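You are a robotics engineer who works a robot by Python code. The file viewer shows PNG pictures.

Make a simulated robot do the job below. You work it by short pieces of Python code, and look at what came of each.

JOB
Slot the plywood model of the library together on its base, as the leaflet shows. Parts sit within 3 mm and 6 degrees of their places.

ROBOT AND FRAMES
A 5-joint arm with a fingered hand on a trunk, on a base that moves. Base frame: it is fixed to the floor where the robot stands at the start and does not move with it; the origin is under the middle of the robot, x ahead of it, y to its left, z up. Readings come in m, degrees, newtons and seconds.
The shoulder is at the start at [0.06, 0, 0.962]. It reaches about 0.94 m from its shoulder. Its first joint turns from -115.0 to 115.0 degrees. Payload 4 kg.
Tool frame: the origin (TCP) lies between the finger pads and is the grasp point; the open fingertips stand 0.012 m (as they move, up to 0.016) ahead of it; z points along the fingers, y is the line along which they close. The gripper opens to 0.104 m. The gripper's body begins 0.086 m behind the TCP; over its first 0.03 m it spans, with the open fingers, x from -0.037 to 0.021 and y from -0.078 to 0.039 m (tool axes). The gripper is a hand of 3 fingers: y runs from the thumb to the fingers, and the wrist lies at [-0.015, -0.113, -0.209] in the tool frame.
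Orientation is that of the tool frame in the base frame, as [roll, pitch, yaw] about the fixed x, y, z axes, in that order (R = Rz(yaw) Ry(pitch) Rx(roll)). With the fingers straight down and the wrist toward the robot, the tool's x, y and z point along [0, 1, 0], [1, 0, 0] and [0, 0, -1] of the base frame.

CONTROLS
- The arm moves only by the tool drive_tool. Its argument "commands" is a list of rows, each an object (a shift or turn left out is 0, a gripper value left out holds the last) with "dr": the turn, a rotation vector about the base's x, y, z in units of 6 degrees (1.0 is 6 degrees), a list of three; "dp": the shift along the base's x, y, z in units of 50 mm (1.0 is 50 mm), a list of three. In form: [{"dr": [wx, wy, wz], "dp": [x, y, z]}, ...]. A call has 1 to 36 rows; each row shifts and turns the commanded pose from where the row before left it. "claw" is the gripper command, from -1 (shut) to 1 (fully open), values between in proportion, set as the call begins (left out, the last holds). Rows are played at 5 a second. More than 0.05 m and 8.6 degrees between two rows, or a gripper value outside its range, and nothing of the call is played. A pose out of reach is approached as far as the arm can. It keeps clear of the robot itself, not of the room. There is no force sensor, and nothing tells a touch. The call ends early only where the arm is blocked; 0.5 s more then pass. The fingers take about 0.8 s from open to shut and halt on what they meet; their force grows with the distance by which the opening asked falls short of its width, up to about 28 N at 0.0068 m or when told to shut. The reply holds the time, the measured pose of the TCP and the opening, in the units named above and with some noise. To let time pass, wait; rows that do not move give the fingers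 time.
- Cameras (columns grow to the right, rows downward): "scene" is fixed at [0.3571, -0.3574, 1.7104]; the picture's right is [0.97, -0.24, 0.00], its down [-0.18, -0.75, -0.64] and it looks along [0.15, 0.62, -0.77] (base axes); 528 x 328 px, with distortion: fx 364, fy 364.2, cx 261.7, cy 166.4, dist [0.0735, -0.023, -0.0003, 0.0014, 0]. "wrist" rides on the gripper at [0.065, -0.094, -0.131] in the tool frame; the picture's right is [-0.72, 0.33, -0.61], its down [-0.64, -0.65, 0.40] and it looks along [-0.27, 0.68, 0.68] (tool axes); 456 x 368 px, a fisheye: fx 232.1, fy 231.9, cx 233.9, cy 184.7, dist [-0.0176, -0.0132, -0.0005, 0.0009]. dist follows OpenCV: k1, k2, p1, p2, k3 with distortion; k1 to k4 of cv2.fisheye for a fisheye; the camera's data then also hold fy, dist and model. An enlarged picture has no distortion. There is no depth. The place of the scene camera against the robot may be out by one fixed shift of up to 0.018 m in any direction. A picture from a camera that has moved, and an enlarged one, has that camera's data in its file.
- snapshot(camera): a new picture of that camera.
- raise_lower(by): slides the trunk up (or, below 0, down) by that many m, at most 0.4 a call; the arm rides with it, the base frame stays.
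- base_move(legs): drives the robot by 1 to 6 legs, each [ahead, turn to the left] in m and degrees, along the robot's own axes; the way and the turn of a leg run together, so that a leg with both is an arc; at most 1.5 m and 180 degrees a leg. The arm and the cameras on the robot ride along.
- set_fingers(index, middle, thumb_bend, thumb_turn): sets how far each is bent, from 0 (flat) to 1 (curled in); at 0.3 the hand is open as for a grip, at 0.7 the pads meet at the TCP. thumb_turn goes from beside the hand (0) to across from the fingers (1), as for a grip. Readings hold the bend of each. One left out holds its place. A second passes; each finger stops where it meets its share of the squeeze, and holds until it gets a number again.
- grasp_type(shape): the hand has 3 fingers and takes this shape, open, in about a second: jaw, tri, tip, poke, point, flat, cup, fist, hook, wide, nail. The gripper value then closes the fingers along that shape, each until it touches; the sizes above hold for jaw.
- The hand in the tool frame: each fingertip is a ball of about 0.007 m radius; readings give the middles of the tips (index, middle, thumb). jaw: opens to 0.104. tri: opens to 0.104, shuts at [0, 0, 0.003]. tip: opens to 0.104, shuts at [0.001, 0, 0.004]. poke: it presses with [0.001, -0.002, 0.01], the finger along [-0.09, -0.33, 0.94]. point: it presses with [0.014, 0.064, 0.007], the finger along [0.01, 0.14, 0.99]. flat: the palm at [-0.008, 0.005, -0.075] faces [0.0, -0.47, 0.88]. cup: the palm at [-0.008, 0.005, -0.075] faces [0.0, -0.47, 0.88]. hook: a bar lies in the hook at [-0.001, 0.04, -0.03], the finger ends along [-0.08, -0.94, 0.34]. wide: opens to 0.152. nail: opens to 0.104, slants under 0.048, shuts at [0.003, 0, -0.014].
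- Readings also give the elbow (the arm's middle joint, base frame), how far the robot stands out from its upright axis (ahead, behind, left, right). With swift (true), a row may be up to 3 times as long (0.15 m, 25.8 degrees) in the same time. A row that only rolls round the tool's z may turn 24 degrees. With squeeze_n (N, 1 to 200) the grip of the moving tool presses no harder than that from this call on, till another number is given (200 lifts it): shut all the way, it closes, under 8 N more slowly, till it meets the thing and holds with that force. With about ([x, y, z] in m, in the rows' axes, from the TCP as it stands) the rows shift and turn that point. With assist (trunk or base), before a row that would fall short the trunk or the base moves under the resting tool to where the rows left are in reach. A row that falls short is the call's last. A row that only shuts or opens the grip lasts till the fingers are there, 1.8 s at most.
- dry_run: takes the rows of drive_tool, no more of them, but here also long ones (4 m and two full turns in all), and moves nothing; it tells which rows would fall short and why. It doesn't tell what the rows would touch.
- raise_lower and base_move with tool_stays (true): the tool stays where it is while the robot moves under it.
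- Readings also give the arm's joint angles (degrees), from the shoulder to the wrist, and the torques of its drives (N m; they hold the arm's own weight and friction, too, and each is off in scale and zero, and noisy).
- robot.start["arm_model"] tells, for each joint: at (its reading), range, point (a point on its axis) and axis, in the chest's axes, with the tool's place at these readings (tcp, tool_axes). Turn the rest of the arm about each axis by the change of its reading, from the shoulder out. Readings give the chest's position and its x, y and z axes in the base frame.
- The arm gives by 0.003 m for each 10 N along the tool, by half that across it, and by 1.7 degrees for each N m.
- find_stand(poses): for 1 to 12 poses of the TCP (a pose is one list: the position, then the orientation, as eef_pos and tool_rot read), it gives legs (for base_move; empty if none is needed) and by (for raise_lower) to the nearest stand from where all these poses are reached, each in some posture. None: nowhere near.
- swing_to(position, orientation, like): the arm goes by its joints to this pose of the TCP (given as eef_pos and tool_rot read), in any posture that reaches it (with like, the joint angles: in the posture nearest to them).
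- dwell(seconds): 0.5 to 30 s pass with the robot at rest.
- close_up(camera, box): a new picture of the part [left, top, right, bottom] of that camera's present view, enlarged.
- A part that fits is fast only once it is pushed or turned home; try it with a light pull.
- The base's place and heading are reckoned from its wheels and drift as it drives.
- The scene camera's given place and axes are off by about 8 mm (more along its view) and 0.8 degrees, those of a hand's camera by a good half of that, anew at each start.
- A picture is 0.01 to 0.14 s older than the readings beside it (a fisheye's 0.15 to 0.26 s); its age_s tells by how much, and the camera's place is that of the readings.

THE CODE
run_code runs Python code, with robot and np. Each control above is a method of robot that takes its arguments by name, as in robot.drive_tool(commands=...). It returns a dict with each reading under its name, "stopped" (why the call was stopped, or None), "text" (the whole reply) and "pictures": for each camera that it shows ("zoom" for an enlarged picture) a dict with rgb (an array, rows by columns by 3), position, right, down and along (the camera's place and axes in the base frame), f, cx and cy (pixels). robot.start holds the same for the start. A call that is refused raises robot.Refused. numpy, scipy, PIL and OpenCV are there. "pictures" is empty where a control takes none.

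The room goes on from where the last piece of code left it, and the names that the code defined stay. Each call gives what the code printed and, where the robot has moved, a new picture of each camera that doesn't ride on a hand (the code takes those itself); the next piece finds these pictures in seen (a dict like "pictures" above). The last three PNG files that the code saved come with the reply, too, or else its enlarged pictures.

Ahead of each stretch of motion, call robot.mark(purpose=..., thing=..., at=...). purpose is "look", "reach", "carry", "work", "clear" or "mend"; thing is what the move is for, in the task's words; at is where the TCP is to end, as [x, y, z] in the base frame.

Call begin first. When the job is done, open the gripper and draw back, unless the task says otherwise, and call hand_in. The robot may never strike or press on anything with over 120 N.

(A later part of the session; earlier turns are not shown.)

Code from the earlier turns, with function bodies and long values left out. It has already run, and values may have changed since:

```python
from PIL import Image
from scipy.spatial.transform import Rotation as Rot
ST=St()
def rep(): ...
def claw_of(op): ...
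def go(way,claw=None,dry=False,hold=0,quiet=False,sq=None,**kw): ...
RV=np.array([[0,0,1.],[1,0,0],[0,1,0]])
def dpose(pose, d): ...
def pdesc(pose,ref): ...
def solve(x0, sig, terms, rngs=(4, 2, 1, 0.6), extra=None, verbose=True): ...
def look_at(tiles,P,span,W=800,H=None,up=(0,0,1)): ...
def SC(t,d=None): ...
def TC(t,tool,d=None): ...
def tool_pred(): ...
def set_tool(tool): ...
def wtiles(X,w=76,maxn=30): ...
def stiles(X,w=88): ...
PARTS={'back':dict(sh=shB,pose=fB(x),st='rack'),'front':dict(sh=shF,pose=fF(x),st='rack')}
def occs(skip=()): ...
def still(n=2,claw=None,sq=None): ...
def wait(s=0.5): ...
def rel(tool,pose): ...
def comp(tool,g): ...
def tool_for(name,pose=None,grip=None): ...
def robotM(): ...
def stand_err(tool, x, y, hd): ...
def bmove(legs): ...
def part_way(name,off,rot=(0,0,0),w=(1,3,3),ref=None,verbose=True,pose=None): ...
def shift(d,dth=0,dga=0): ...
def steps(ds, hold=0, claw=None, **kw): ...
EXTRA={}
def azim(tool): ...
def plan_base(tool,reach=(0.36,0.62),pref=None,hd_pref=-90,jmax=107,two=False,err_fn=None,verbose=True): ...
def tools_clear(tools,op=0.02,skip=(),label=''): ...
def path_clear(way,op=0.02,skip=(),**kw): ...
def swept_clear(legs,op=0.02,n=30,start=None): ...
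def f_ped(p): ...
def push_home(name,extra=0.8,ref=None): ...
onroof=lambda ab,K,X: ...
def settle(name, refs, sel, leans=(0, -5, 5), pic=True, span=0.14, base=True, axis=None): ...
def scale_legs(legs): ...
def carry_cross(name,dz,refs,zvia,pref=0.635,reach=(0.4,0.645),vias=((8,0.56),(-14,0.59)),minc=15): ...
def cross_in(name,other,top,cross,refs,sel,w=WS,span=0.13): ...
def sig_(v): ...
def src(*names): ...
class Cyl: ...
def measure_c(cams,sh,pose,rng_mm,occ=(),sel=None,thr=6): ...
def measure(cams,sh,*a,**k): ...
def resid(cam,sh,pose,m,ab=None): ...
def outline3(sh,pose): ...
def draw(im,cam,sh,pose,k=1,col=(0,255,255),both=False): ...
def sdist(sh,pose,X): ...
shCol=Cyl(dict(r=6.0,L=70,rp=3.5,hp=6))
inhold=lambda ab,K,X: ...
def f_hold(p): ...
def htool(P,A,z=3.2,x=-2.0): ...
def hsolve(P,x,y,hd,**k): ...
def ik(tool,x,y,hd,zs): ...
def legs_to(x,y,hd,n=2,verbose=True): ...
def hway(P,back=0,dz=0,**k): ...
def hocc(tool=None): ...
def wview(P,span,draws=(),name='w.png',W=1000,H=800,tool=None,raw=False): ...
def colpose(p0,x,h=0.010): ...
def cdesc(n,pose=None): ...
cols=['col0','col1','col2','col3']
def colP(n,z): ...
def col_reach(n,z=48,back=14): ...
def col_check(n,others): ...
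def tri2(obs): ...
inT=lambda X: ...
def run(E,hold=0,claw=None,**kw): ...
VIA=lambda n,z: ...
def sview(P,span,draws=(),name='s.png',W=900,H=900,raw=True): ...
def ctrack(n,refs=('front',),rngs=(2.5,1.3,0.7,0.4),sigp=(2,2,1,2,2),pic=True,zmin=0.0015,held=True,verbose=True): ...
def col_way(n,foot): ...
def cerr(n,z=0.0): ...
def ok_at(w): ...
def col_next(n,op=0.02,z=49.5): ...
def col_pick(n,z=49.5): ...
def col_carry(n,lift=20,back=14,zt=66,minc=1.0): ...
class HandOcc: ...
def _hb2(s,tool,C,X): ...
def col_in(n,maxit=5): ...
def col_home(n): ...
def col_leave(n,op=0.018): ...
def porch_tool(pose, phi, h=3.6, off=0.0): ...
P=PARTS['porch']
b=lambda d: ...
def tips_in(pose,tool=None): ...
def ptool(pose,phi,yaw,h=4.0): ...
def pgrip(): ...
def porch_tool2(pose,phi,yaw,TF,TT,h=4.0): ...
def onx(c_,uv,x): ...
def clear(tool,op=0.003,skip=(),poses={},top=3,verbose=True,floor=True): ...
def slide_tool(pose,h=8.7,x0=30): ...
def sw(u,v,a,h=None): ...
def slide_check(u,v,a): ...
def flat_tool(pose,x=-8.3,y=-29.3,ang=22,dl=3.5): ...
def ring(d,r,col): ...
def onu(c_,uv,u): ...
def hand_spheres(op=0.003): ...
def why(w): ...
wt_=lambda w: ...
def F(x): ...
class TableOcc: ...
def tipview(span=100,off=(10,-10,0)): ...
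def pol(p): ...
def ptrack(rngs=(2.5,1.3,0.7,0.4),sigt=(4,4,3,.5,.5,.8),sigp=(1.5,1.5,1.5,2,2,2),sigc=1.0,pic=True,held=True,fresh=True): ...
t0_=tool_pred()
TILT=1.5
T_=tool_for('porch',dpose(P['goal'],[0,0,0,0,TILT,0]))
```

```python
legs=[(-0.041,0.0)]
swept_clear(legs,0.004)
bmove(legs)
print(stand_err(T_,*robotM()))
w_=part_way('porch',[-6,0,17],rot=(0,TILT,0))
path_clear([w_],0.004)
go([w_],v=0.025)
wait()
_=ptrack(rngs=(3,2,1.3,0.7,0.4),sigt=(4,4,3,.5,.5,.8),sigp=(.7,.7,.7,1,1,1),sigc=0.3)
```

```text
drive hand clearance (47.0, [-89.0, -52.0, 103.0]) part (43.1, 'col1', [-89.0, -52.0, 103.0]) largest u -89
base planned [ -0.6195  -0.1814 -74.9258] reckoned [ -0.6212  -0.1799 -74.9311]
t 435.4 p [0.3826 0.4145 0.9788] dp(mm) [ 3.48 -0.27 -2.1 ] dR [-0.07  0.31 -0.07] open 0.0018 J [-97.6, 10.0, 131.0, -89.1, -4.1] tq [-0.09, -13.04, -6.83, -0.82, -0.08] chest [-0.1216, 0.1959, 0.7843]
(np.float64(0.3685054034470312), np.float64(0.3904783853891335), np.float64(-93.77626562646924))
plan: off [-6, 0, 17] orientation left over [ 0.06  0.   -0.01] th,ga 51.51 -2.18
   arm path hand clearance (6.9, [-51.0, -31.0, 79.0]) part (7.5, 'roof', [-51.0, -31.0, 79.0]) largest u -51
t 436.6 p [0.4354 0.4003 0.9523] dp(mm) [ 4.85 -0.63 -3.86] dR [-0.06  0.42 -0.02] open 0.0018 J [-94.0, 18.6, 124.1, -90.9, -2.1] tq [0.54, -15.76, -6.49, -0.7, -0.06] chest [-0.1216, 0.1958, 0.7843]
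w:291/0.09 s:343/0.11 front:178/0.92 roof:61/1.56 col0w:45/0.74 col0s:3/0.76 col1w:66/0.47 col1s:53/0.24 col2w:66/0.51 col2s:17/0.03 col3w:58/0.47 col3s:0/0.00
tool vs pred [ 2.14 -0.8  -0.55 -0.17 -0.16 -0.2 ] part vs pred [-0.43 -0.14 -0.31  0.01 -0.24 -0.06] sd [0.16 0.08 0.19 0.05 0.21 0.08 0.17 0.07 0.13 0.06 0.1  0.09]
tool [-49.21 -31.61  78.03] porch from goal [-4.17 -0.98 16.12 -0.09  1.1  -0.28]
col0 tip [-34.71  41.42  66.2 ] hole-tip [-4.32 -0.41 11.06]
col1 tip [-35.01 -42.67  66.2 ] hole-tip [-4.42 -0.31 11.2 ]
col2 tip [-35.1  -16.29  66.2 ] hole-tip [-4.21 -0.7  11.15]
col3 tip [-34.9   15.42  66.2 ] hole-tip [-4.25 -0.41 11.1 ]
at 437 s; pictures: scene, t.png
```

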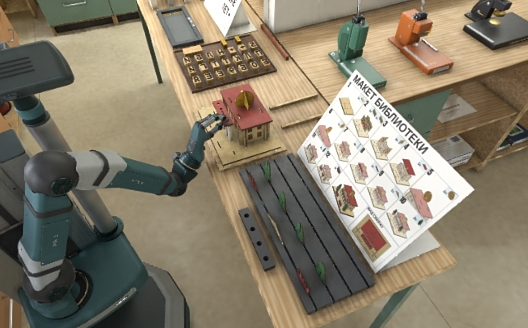

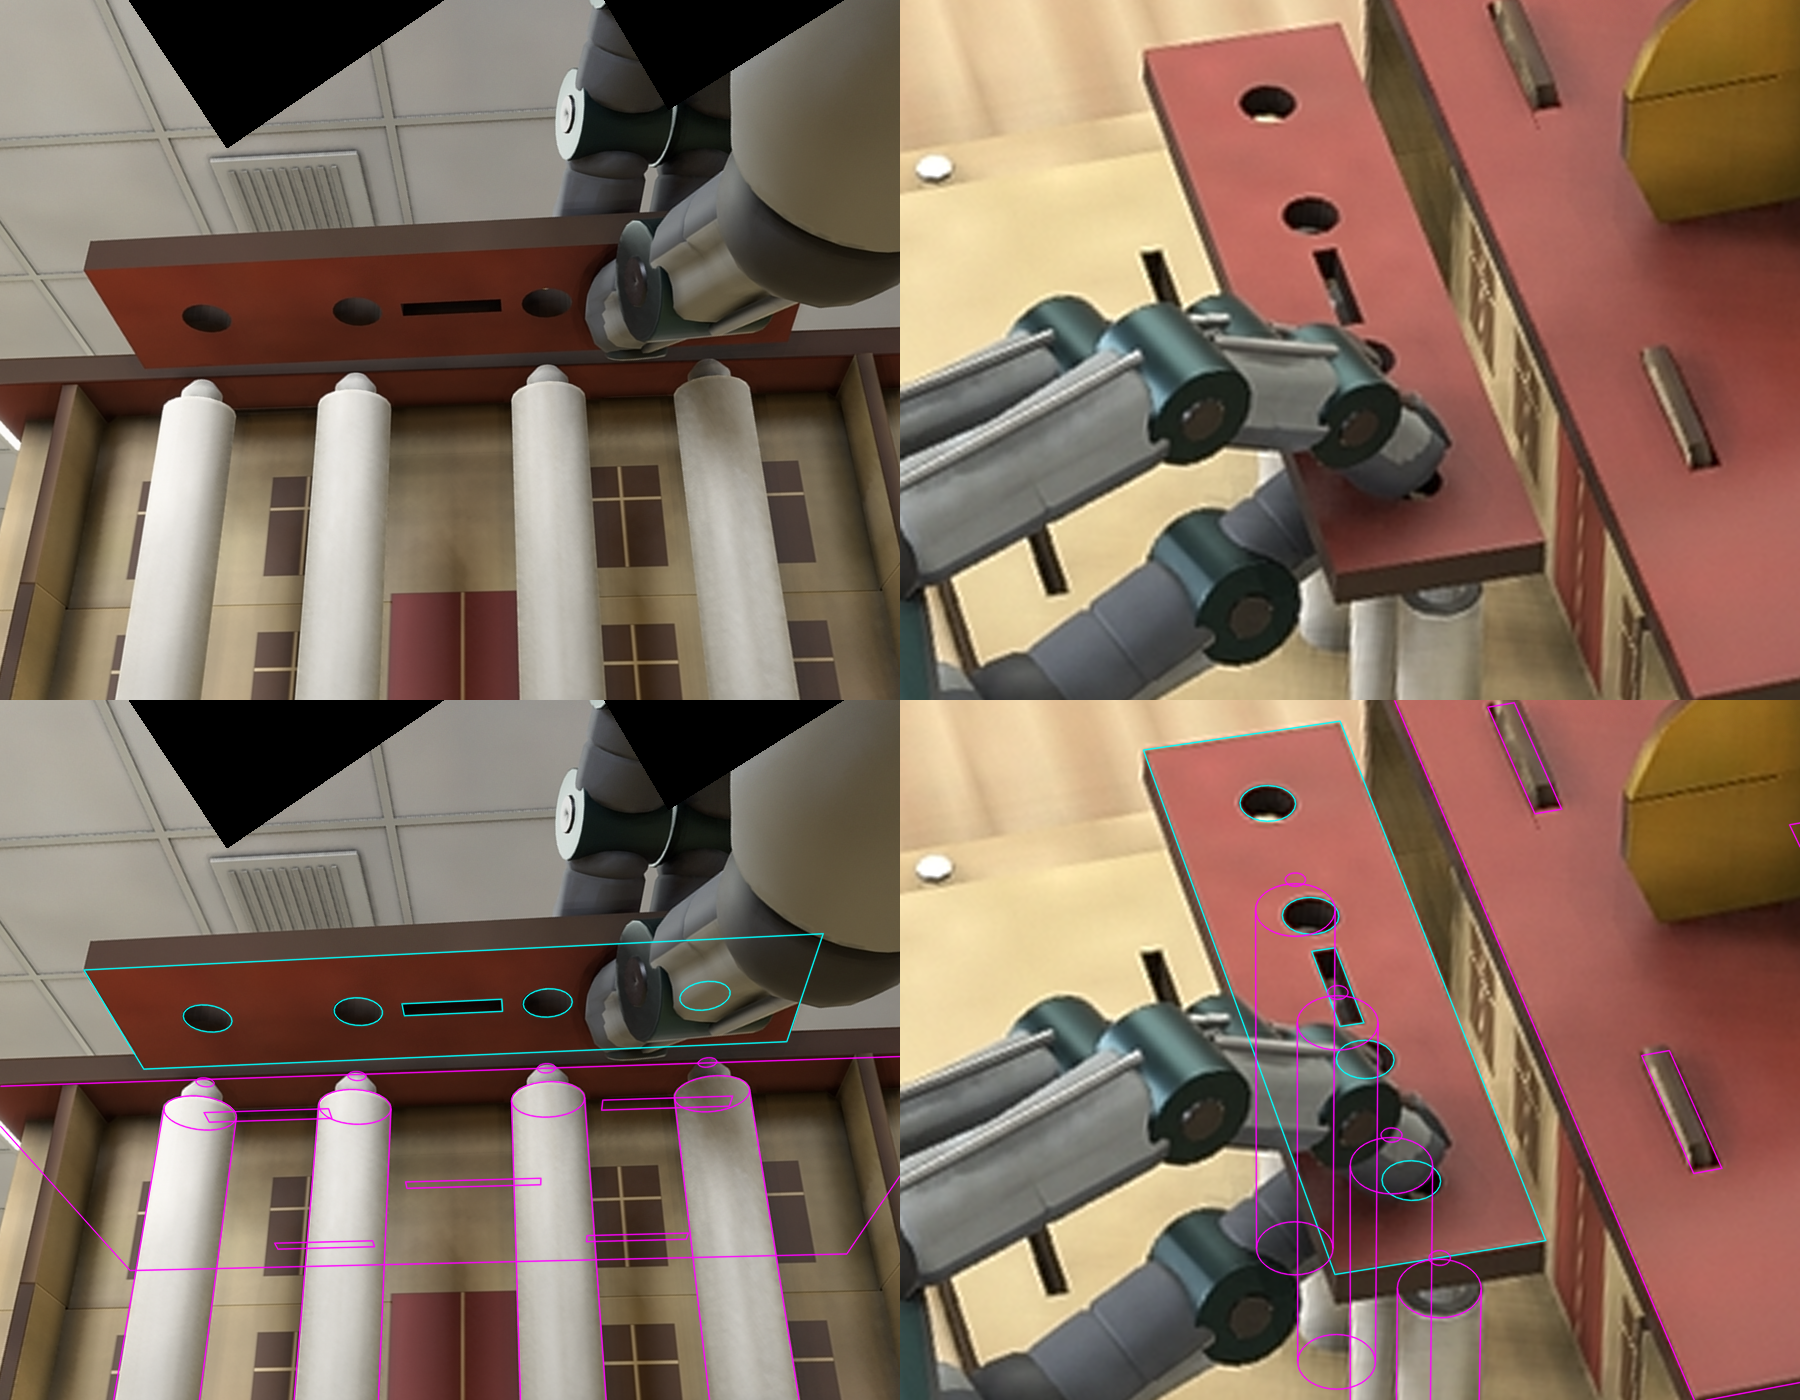

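```python
steps([[2.2,0.3,-2.5],[3.9,0.5,-6],[4.1,0.5,-8.6]],hold=1);rep()
wait()
_=ptrack(rngs=(2,1.3,0.7,0.4),sigt=(2,2,2,.3,.3,.5),sigp=(.4,.4,.4,.7,.7,.7),sigc=0.3)
```

```text
t 438.0 p [0.4393 0.4022 0.9438] dp(mm) [ 4.72  0.35 -3.76] dR [-0.06  0.42 -0.04] open 0.0018 J [-93.9, 20.1, 123.6, -91.9, -2.1] tq [0.03, -15.16, -6.59, -0.8, -0.08] chest [-0.1216, 0.1958, 0.7843]
w:224/0.11 s:332/0.15 front:136/0.91 roof:22/1.00 col0w:36/0.29 col0s:0/0.00 col1w:41/0.42 col1s:47/0.20 col2w:53/0.52 col2s:12/0.04 col3w:49/0.15 col3s:1/0.37
tool vs pred [-0.43  0.76  0.4   0.02  0.16 -0.01] part vs pred [-0.2  -0.16 -0.12 -0.07 -0.08  0.05] sd [0.16 0.09 0.19 0.07 0.2  0.09 0.18 0.09 0.14 0.08 0.13 0.1 ]
tool [-45.54 -30.35  69.84] porch from goal [-0.67  0.12  7.77 -0.14  1.18 -0.32]
col0 tip [-34.77  41.54  66.2 ] hole-tip [-0.72  0.57  2.66]
col1 tip [-34.99 -42.5   66.2 ] hole-tip [-0.97  0.61  2.88]
col2 tip [-35.08 -16.09  66.2 ] hole-tip [-0.74  0.19  2.81]
col3 tip [-34.95  15.62  66.2 ] hole-tip [-0.69  0.49  2.73]
at 439 s; pictures: scene, t.png
```

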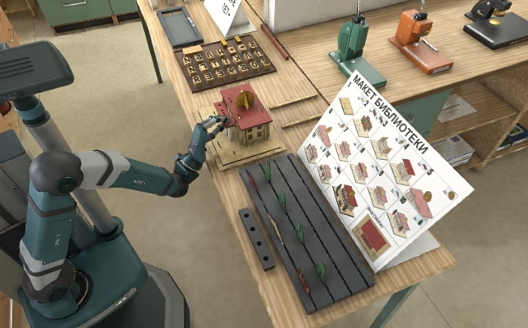

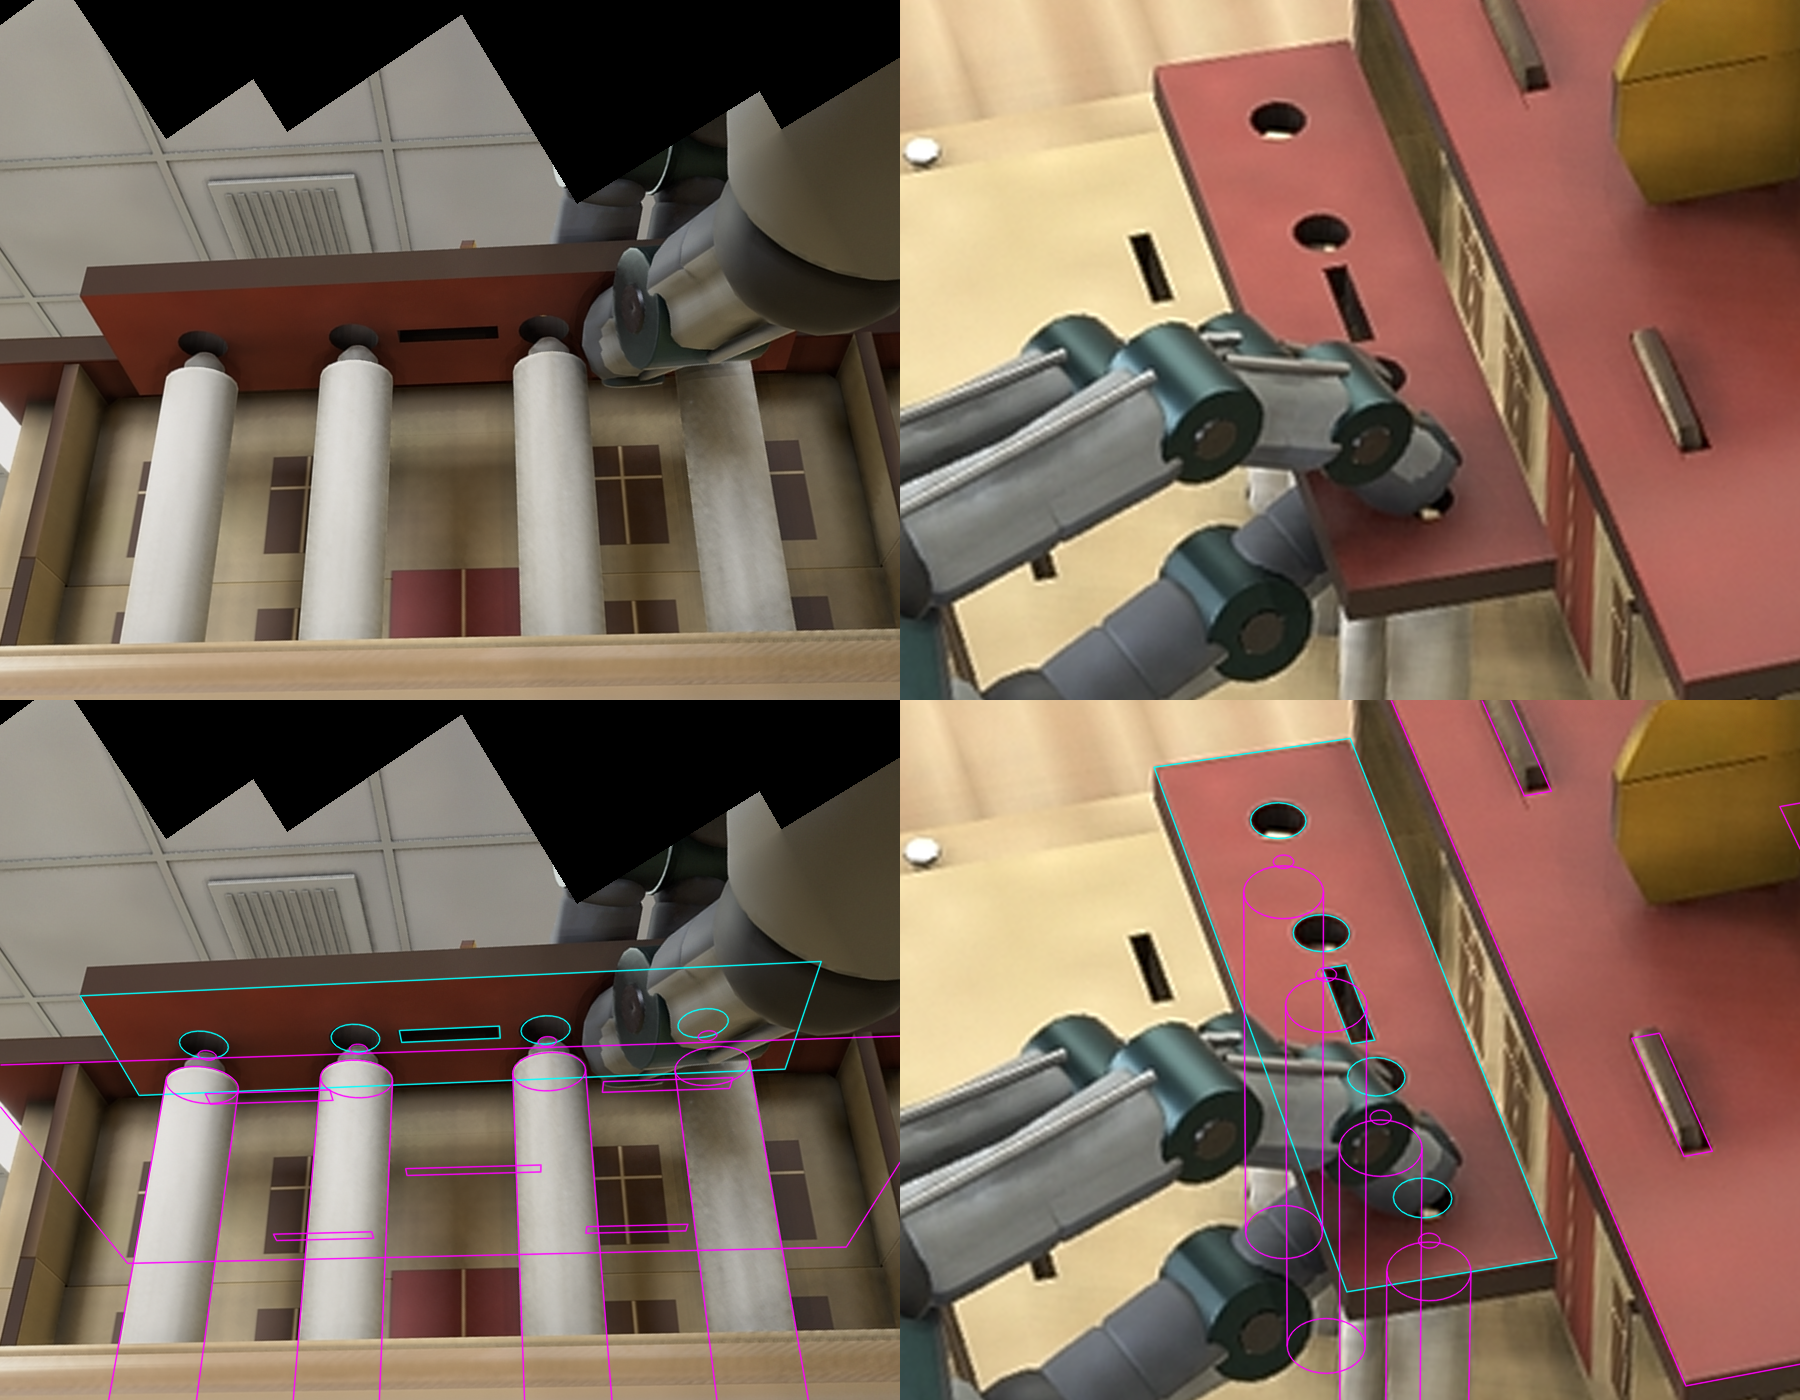

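```python
steps([[0.6,-0.3,-1.6],[0.7,-0.35,-3.6],[0.7,-0.35,-5.6],[0.7,-0.35,-7.2]],hold=1);rep()
wait()
_=ptrack(rngs=(2,1.3,0.7,0.4),sigt=(2,2,2,.3,.3,.5),sigp=(.6,.6,.6,1,1,1),sigc=0.5)
```

```text
t 439.6 p [0.4395 0.4006 0.9369] dp(mm) [ 4.19 -0.97 -3.46] dR [-0.15  0.38  0.01] open 0.0001 J [-93.9, 21.1, 123.7, -92.9, -2.1] tq [-0.02, -15.43, -6.83, -0.83, -0.1] chest [-0.1215, 0.1959, 0.7843]
w:183/0.12 s:326/0.12 front:91/0.56 roof:11/0.53 col0w:30/0.28 col0s:0/0.00 col1w:21/0.33 col1s:39/0.17 col2w:37/0.43 col2s:7/0.08 col3w:38/0.19 col3s:2/0.80
tool vs pred [ 0.11 -0.03  0.72  0.03  0.32 -0.04] part vs pred [-0.07  0.46  0.11  1.17  1.55 -2.02] sd [0.19 0.11 0.23 0.08 0.23 0.11 0.21 0.12 0.15 0.09 0.13 0.12]
tool [-44.73 -30.73  63.36] porch from goal [ 1.26 -0.24  1.7   1.08  3.05 -2.41]
col0 tip [-34.38  40.97  66.19] hole-tip [ 2.27  0.81 -2.54]
col1 tip [-34.87 -42.53  66.2 ] hole-tip [-0.81  0.39 -4.03]
col2 tip [-35.06 -16.07  66.2 ] hole-tip [ 0.48 -0.09 -3.58]
col3 tip [-34.89  15.34  66.2 ] hole-tip [ 1.68  0.46 -3.01]
at 440 s; pictures: scene, t.png
```

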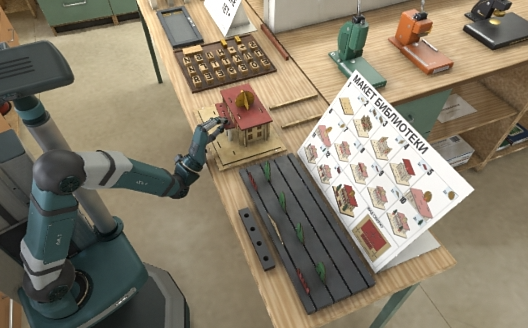

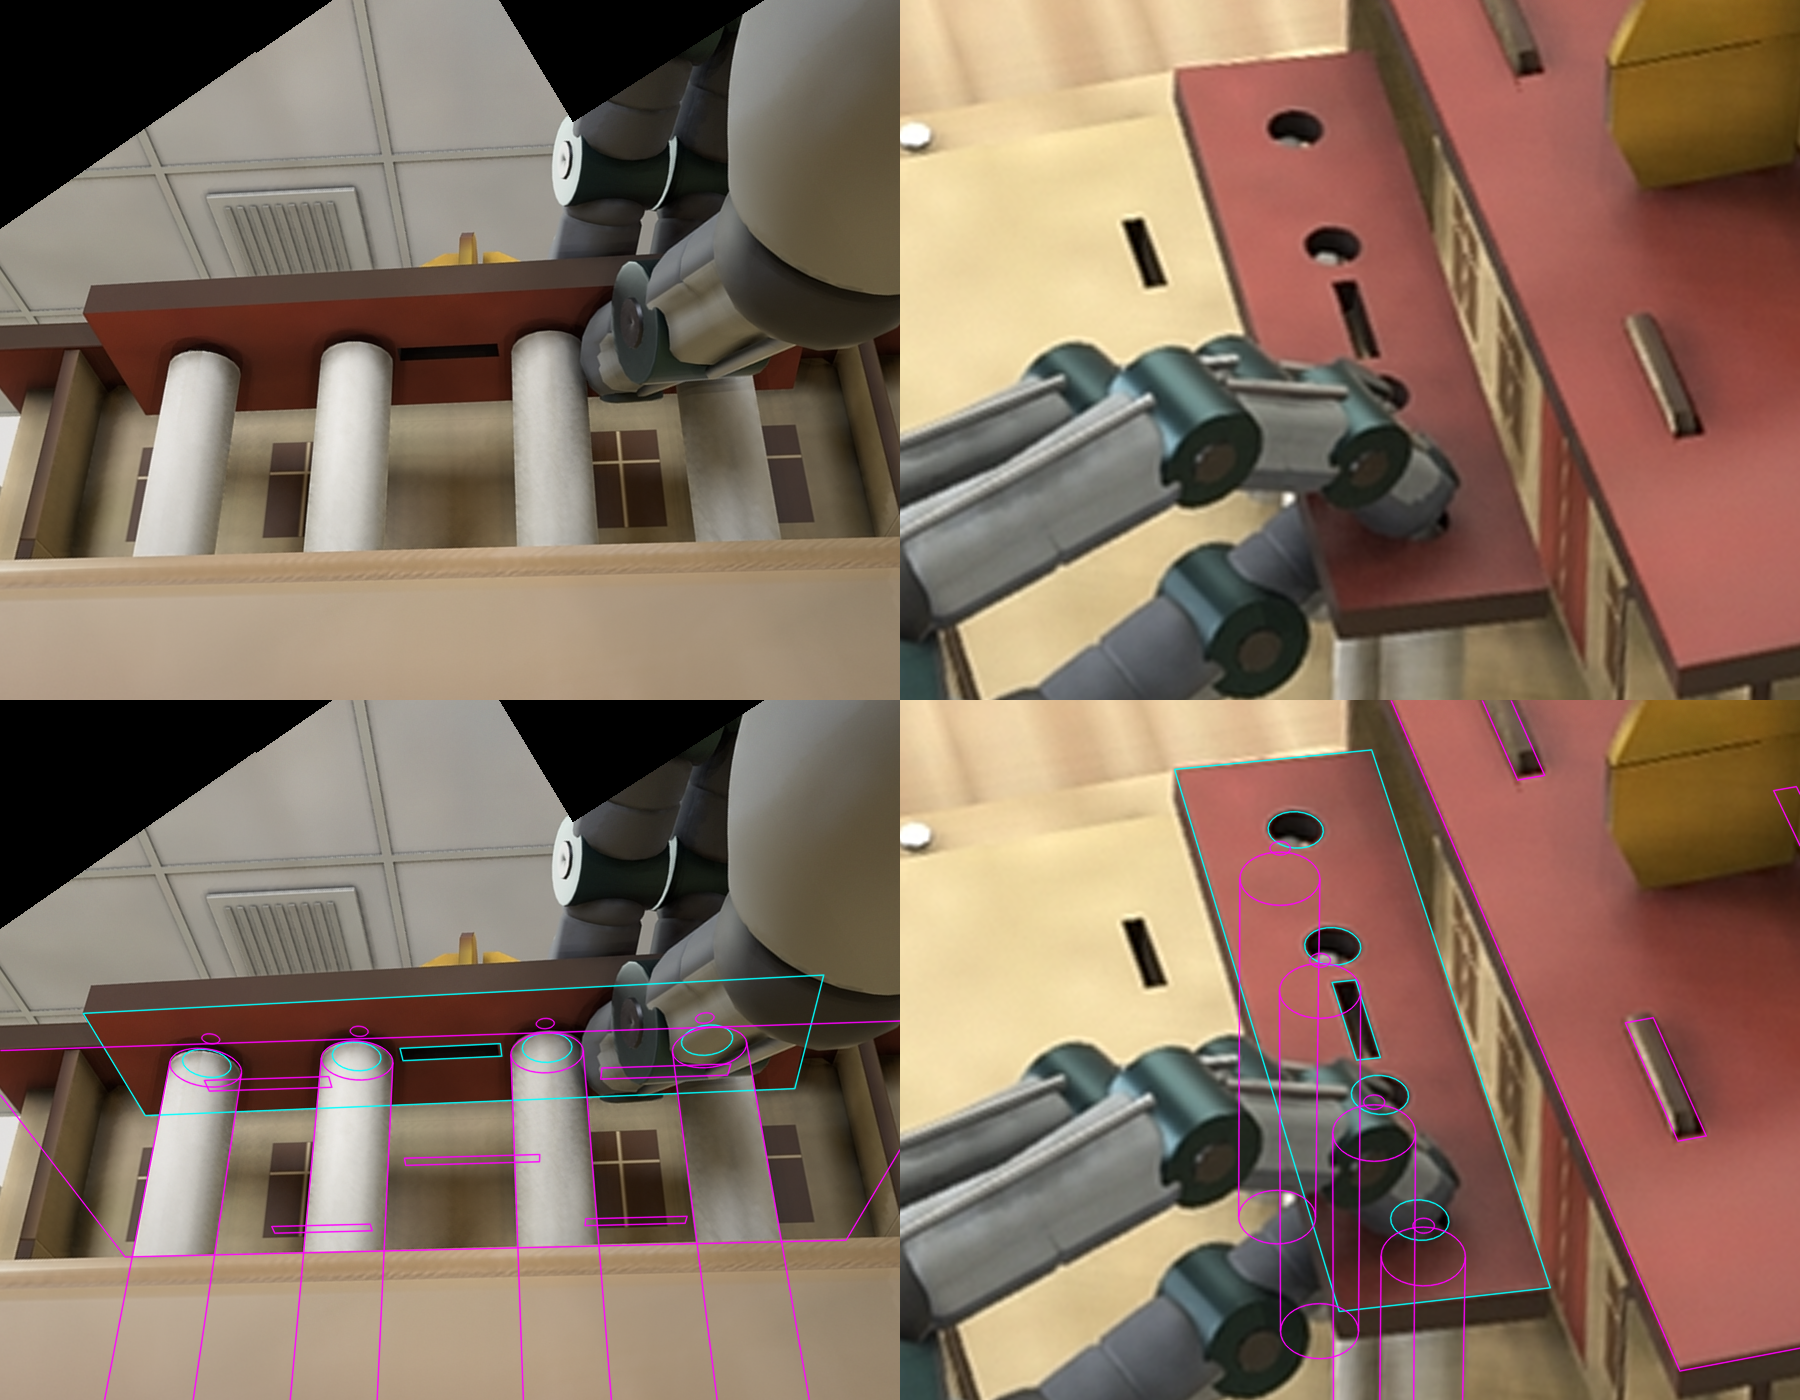

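```python
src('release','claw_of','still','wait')
t=tool_pred()
for op in(0.004,0.012,0.018):print(op,clear(t,op,skip=('porch',),top=3))
tools_clear([(t[0],t[1]+np.array([-d,0,0.1*d])) for d in np.arange(0,0.05,0.004)],0.018,skip=())
```

```text
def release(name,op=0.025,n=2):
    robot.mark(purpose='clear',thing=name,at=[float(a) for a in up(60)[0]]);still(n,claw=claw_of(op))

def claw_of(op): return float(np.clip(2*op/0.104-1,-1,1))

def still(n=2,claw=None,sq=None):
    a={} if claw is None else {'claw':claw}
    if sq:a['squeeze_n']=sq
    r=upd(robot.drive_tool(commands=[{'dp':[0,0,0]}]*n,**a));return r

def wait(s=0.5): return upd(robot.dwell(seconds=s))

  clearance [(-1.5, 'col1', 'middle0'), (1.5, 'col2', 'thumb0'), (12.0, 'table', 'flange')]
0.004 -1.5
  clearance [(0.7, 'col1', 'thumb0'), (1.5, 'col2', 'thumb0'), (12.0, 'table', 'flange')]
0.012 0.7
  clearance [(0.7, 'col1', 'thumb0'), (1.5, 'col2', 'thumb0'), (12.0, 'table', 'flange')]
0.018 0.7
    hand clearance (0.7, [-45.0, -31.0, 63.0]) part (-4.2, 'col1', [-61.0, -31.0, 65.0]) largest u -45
at 440 s; pictures: none, as the robot has not moved
```

```python
wb=shift([-48,-4,5])
robot.mark(purpose='clear',thing='porch plate',at=[float(a) for a in wb[0]])
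still(2,claw=claw_of(0.017))
P['st']='placed'
steps([[-2,0,0.2],[-7,0,0.5],[-16,-0.5,1.2],[-28,-1.5,2.5],[-40,-3,4],[-48,-4,5]]);rep()
wait()
P['pose']=P['goal']
_=ptrack(rngs=(3,2,1.3,0.7,0.4),sigt=(3,3,3,.3,.3,.5),sigp=(2,2,2,2,2,2),sigc=1,held=False)
```

```text
t 443.0 p [0.3923 0.392  0.9413] dp(mm) [ 4.32 -0.61 -4.06] dR [-0.2   0.47 -0.21] open 0.0143 J [-95.0, 14.9, 132.4, -95.4, -2.2] tq [0.08, -13.25, -6.4, -0.86, -0.09] chest [-0.1216, 0.1958, 0.7843]
w:240/0.09 s:339/0.09 front:188/0.54 roof:18/0.97 col0w:43/0.28 col0s:10/0.38 col1w:65/0.19 col1s:37/0.15 col2w:63/0.48 col2s:8/0.15 col3w:53/0.33 col3s:9/0.34
tool vs pred [ 0.65 -0.32 -0.49 -0.13  0.08 -0.17] part vs pred [ 0.32 -0.34  0.46 -0.07 -0.13 -1.22] sd [0.24 0.16 0.37 0.06 0.21 0.1  0.05 0.11 0.09 0.07 0.21 0.06]
tool [-92.08 -35.05  67.87] porch from goal [ 0.32 -0.34  0.46 -0.07 -0.13 -1.22]
col0 tip [-34.54  41.28  66.19] hole-tip [ 0.76  0.37 -4.58]
col1 tip [-34.75 -42.44  66.2 ] hole-tip [-0.81  0.11 -4.49]
col2 tip [-35.54 -16.38  66.2 ] hole-tip [ 0.53  0.04 -4.52]
col3 tip [-34.66  15.4   66.2 ] hole-tip [ 0.33  0.26 -4.56]
at 443 s; pictures: scene, t.png
```

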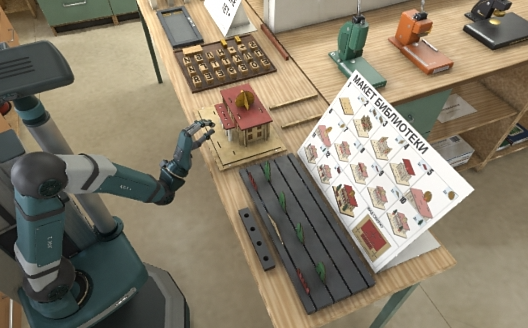

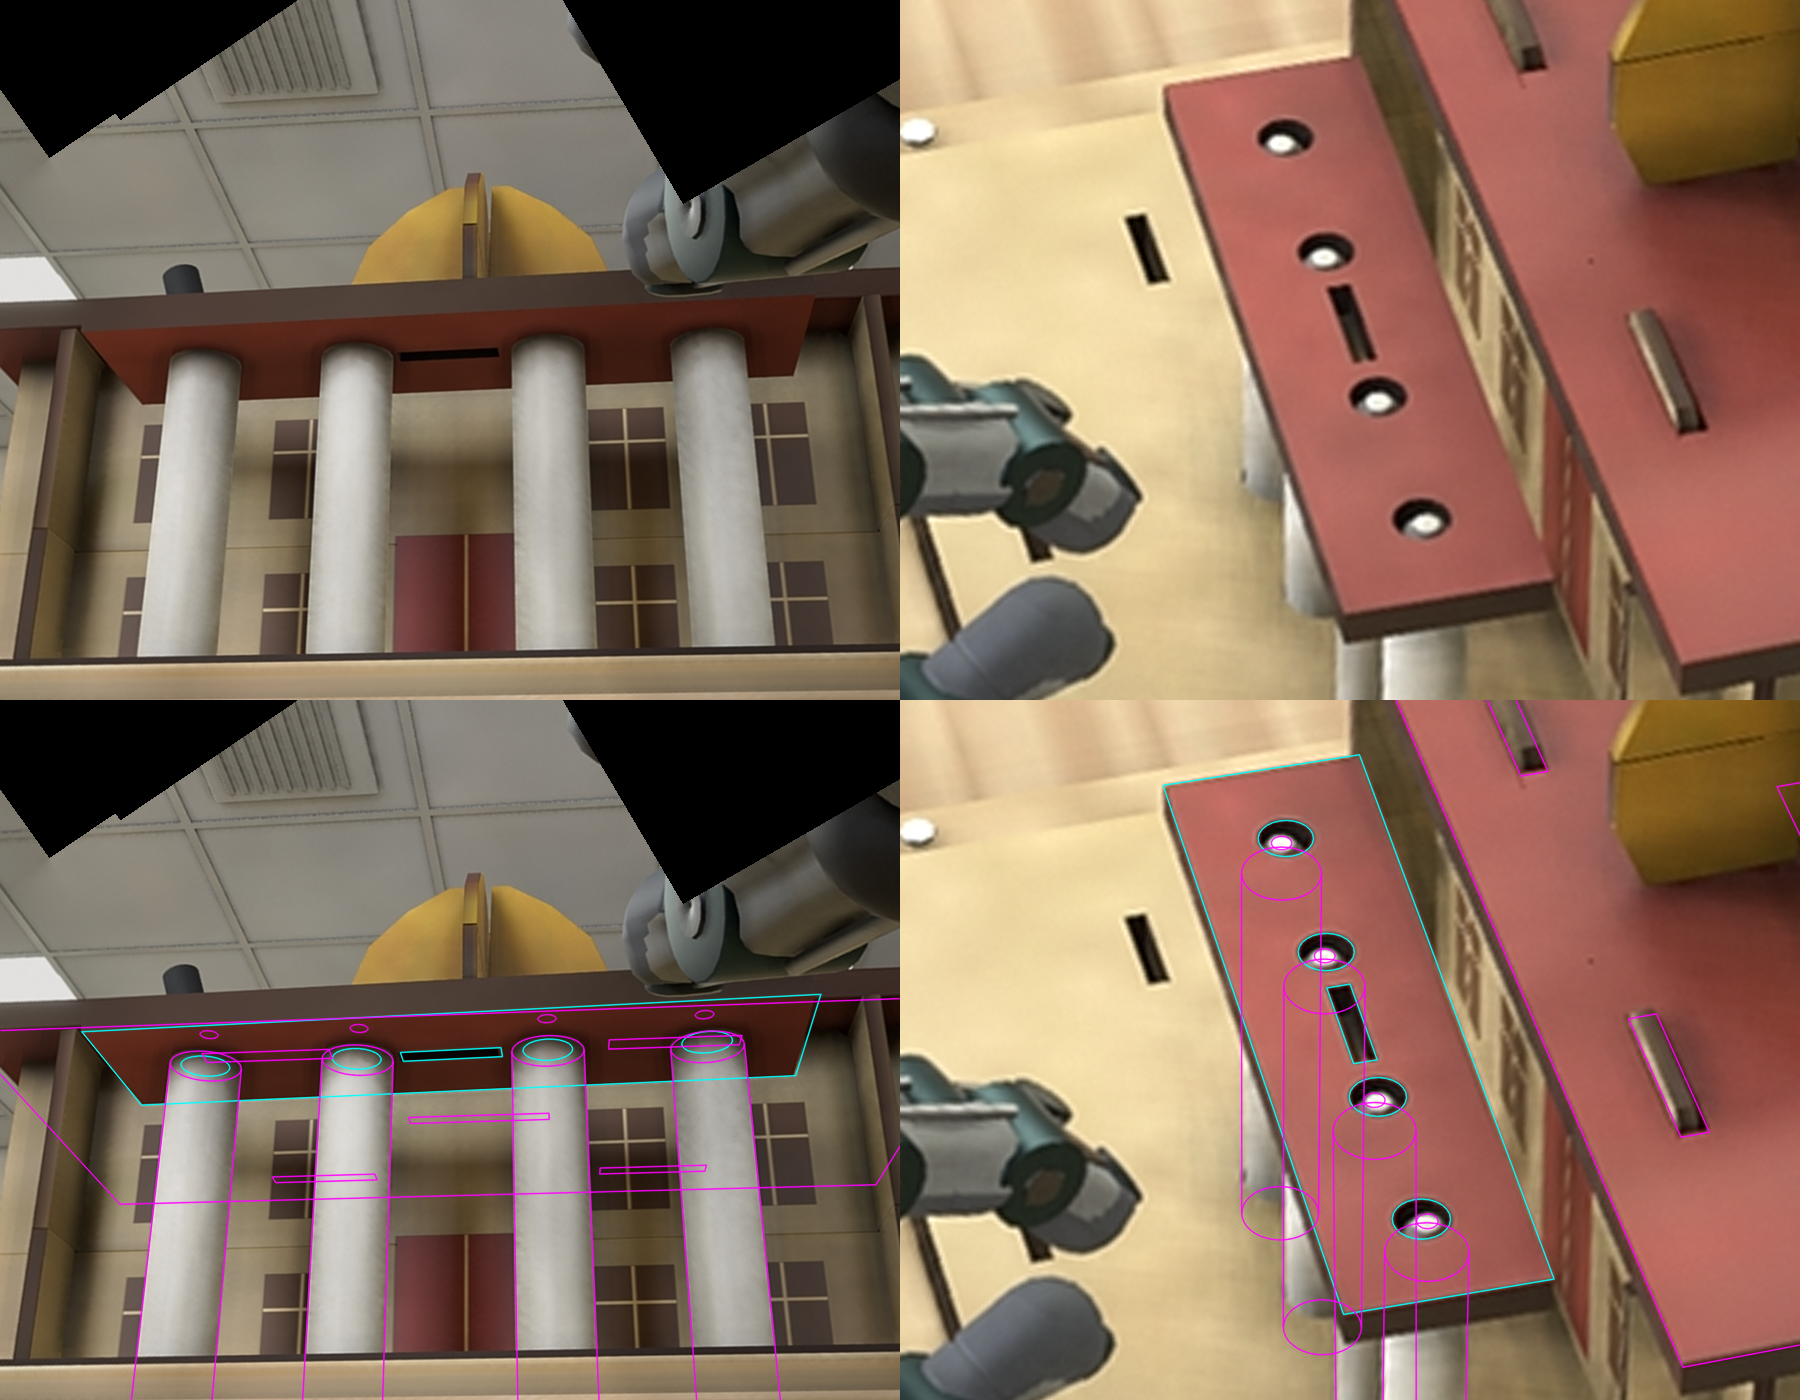

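```python
def zoom(box,name,scale=2):
    z=robot.close_up(camera='scene',box=box)['pictures']['zoom'];im=Image.fromarray(z['rgb']);im=im.resize((im.width*scale,im.height*scale),Image.LANCZOS);im.save(name);return z
zoom([292,150,372,230],'a.png');zoom([330,170,420,260],'b.png')
c=sview((-20,-390,15),260,draws=['ped','fence1','treeB1','treeA2'],name='s.png',W=800,H=800)
for n in('ped','fence1','fence2','treeA1','treeB1'):print(n,PARTS[n]['sh'].par,PARTS[n]['sh'].t,PARTS[n]['sh'].mat,pdesc(PARTS[n]['pose'],(RV,np.zeros(3))))
```

```text
Traceback (most recent call last):
  File "code189", line 4, in <module>
    c=sview((-20,-390,15),260,draws=['ped','fence1','treeB1','treeA2'],name='s.png',W=800,H=800)
  File "code111", line 16, in sview
    c=look_at([SC(t) for t in stiles(X)],P,span,W,H);im=c['rgb'].copy()
                              ~~~~~~^^^
  File "code18", line 40, in stiles
    def stiles(X,w=88): return [zoom('scene',u,v,w) for u,v in cover(proj(SC(S),X),w,w*328/528,528,328)]
                                ~~~~^^^^^^^^^^^^^^^
TypeError: zoom() takes from 2 to 3 positional arguments but 4 were given
at 443 s; pictures: a.png, b.png
```

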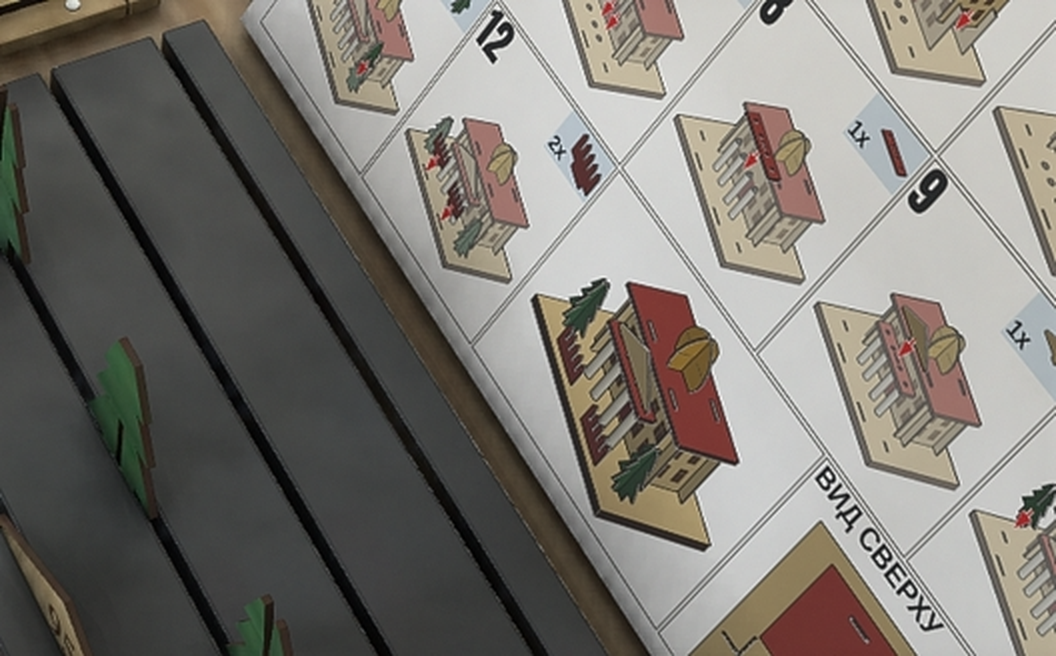

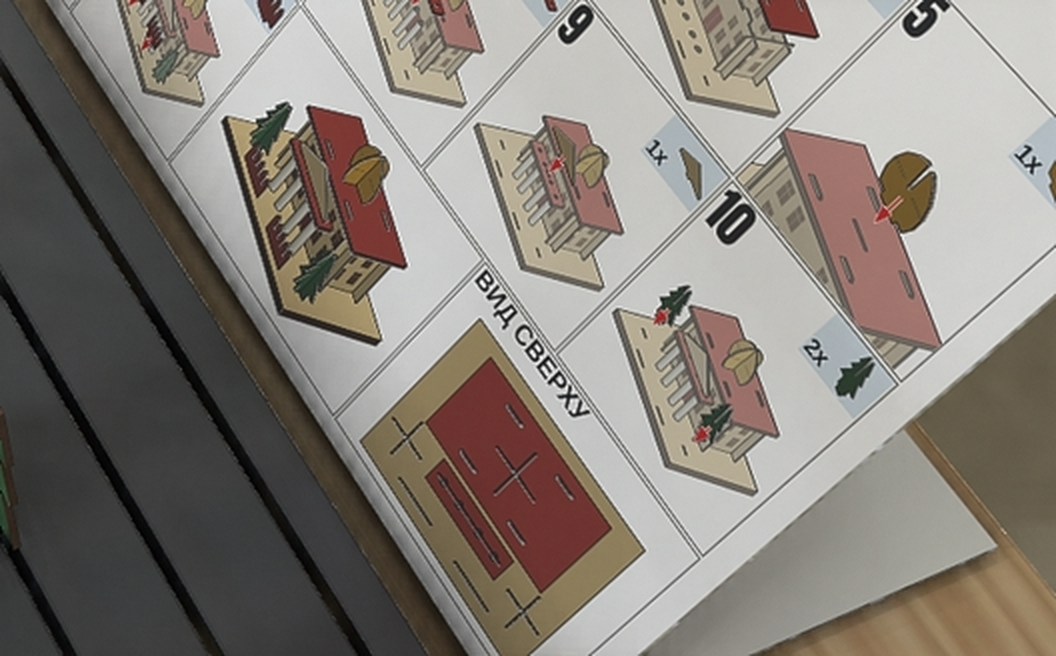

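```python
import linecache,re
exec(''.join(linecache.cache['code2'][2][5:11]))
c=sview((-20,-390,15),200,draws=['ped','fence1','treeB1','treeA2'],name='s.png',W=800,H=800)
for n in('ped','fence1','fence2','treeA1','treeB1'):print(n,PARTS[n]['sh'].par,PARTS[n]['sh'].t,PARTS[n]['sh'].mat,pdesc(PARTS[n]['pose'],(RV,np.zeros(3))))
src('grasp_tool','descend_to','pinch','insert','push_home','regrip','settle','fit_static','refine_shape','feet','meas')
hits=[(k,i) for k,v in linecache.cache.items() if k.startswith('code') and len(v)>2 for i,l in enumerate(v[2]) if re.match(r'def (f_ped|pedf|ped\w*|\w*ped|\w*tree\w*|\w*fence\w*)\(',l)]
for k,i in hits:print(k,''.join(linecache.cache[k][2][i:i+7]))
```

```text
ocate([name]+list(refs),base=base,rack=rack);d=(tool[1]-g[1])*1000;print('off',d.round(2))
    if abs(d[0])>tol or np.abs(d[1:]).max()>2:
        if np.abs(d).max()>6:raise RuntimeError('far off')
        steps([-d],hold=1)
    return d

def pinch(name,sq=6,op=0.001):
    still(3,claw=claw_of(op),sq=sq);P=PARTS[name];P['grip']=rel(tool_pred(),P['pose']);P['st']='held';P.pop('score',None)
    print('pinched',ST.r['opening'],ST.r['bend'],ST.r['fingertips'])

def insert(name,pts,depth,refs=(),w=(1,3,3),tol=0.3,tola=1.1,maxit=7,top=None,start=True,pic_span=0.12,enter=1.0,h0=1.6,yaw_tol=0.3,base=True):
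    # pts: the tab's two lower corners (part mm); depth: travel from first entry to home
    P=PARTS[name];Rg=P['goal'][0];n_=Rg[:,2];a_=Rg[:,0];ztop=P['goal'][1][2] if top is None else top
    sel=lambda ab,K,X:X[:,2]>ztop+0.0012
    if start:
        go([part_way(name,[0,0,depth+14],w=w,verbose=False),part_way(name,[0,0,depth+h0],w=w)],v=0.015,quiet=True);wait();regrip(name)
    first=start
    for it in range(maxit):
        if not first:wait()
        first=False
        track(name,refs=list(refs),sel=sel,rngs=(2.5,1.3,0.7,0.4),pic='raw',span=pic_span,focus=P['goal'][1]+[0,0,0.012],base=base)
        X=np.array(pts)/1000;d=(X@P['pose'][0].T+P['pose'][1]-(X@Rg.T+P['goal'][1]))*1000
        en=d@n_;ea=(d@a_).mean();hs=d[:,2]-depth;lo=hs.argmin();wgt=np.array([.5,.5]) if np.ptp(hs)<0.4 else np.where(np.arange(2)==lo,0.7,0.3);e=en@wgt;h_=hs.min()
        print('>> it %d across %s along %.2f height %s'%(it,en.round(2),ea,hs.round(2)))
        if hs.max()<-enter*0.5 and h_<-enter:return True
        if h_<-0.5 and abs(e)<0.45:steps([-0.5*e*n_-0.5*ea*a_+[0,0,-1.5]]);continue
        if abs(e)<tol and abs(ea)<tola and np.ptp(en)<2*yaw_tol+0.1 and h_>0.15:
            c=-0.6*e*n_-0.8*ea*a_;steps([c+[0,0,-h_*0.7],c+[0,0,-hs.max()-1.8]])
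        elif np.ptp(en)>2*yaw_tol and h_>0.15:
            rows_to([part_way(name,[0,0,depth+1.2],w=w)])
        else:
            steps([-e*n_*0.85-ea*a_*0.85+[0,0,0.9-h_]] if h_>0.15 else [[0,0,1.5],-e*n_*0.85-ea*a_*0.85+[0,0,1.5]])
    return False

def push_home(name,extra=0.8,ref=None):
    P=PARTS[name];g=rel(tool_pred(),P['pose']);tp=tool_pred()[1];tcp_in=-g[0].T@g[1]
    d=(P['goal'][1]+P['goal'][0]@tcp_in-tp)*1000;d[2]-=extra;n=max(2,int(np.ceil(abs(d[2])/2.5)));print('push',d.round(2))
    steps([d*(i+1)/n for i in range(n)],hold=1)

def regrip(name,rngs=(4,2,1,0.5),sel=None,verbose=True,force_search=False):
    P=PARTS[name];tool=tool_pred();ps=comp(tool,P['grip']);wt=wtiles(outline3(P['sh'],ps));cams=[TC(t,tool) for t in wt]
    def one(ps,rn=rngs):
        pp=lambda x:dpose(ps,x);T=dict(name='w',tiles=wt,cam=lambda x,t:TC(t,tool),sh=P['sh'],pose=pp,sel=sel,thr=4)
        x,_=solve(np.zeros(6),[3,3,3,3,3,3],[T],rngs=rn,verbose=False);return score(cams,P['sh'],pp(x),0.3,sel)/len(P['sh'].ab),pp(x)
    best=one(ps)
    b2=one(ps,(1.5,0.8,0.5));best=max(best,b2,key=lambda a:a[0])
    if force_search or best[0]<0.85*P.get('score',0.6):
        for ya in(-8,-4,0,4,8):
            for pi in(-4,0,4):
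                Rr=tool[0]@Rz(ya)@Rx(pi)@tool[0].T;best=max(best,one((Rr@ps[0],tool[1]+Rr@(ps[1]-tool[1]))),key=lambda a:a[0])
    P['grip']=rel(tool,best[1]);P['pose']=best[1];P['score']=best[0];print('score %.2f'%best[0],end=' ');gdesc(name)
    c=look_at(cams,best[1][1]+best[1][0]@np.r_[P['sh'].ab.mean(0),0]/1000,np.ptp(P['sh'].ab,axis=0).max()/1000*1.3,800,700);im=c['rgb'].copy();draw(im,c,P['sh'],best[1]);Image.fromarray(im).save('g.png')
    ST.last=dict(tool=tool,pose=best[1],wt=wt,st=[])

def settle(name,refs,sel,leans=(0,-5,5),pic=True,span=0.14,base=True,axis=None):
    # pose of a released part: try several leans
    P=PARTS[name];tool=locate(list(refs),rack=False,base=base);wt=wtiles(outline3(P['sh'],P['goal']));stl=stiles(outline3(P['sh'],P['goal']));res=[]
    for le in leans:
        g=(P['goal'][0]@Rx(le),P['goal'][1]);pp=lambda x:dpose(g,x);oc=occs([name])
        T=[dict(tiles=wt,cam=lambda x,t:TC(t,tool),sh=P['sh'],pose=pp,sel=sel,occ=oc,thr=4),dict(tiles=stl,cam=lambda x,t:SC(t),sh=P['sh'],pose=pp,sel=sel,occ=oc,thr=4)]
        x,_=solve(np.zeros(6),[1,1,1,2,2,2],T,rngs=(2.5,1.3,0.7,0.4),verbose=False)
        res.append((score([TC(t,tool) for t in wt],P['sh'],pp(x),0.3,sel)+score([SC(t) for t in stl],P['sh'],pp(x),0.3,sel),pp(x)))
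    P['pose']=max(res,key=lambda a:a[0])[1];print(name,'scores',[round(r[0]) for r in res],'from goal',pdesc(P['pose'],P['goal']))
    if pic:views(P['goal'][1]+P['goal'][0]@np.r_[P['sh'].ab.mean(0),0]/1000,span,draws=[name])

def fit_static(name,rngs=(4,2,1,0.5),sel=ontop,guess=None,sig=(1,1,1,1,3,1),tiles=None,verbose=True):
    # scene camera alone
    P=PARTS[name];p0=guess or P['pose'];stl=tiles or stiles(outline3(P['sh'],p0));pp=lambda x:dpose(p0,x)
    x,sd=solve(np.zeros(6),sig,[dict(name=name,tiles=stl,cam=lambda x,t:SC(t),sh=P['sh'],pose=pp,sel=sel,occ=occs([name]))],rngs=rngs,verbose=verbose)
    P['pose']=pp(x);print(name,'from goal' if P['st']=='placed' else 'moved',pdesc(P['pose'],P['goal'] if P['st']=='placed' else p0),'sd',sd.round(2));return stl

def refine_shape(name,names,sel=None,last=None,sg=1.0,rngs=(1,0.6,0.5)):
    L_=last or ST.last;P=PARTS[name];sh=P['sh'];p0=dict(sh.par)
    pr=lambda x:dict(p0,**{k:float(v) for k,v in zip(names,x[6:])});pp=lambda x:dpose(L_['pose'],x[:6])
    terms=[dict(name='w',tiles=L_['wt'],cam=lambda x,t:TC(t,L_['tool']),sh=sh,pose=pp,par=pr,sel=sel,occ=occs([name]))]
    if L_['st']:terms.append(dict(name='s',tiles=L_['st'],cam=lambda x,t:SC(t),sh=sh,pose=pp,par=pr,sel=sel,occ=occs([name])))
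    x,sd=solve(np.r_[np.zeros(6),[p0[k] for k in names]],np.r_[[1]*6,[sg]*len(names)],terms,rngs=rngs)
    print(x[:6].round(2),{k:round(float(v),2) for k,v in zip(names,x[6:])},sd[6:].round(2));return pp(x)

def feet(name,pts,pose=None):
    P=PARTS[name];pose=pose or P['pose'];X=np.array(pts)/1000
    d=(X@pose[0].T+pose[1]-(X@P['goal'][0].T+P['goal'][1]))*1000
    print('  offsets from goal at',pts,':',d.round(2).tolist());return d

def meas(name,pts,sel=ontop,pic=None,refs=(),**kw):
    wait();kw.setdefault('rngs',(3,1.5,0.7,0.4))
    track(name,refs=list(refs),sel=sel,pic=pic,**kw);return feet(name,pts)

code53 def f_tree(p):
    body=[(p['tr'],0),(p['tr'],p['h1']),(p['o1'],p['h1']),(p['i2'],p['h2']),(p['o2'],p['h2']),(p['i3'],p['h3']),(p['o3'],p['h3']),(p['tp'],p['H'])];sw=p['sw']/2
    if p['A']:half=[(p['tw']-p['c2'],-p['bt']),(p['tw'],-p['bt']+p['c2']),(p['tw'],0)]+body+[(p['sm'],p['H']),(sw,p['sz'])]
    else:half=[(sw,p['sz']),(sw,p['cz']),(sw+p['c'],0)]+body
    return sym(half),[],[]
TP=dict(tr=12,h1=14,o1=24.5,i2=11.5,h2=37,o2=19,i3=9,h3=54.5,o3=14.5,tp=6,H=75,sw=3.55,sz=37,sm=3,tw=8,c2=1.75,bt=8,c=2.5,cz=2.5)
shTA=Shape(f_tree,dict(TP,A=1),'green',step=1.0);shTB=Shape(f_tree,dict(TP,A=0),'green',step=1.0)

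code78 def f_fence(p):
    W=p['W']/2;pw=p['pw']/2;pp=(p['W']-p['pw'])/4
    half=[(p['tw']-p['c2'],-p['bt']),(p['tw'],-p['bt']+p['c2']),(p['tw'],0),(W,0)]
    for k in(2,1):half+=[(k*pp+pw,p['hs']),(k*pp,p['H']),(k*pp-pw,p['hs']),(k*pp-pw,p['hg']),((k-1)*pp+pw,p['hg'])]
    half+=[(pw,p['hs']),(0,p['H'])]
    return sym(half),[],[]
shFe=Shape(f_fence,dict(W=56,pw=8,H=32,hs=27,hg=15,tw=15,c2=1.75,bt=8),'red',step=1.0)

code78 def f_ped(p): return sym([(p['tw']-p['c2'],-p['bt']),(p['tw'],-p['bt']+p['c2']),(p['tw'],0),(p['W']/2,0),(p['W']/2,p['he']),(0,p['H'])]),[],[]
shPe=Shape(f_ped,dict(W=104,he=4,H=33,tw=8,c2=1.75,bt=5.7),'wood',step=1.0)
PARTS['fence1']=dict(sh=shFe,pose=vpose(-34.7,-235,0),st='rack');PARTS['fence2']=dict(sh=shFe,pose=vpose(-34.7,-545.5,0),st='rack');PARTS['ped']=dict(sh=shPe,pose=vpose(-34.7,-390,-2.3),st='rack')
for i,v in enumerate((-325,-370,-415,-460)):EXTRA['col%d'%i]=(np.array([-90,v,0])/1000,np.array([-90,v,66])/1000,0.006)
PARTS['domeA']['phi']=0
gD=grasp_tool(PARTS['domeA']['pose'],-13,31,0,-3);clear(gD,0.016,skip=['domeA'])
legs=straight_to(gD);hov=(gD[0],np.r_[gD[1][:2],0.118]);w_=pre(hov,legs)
at 443 s; pictures: s.png
```

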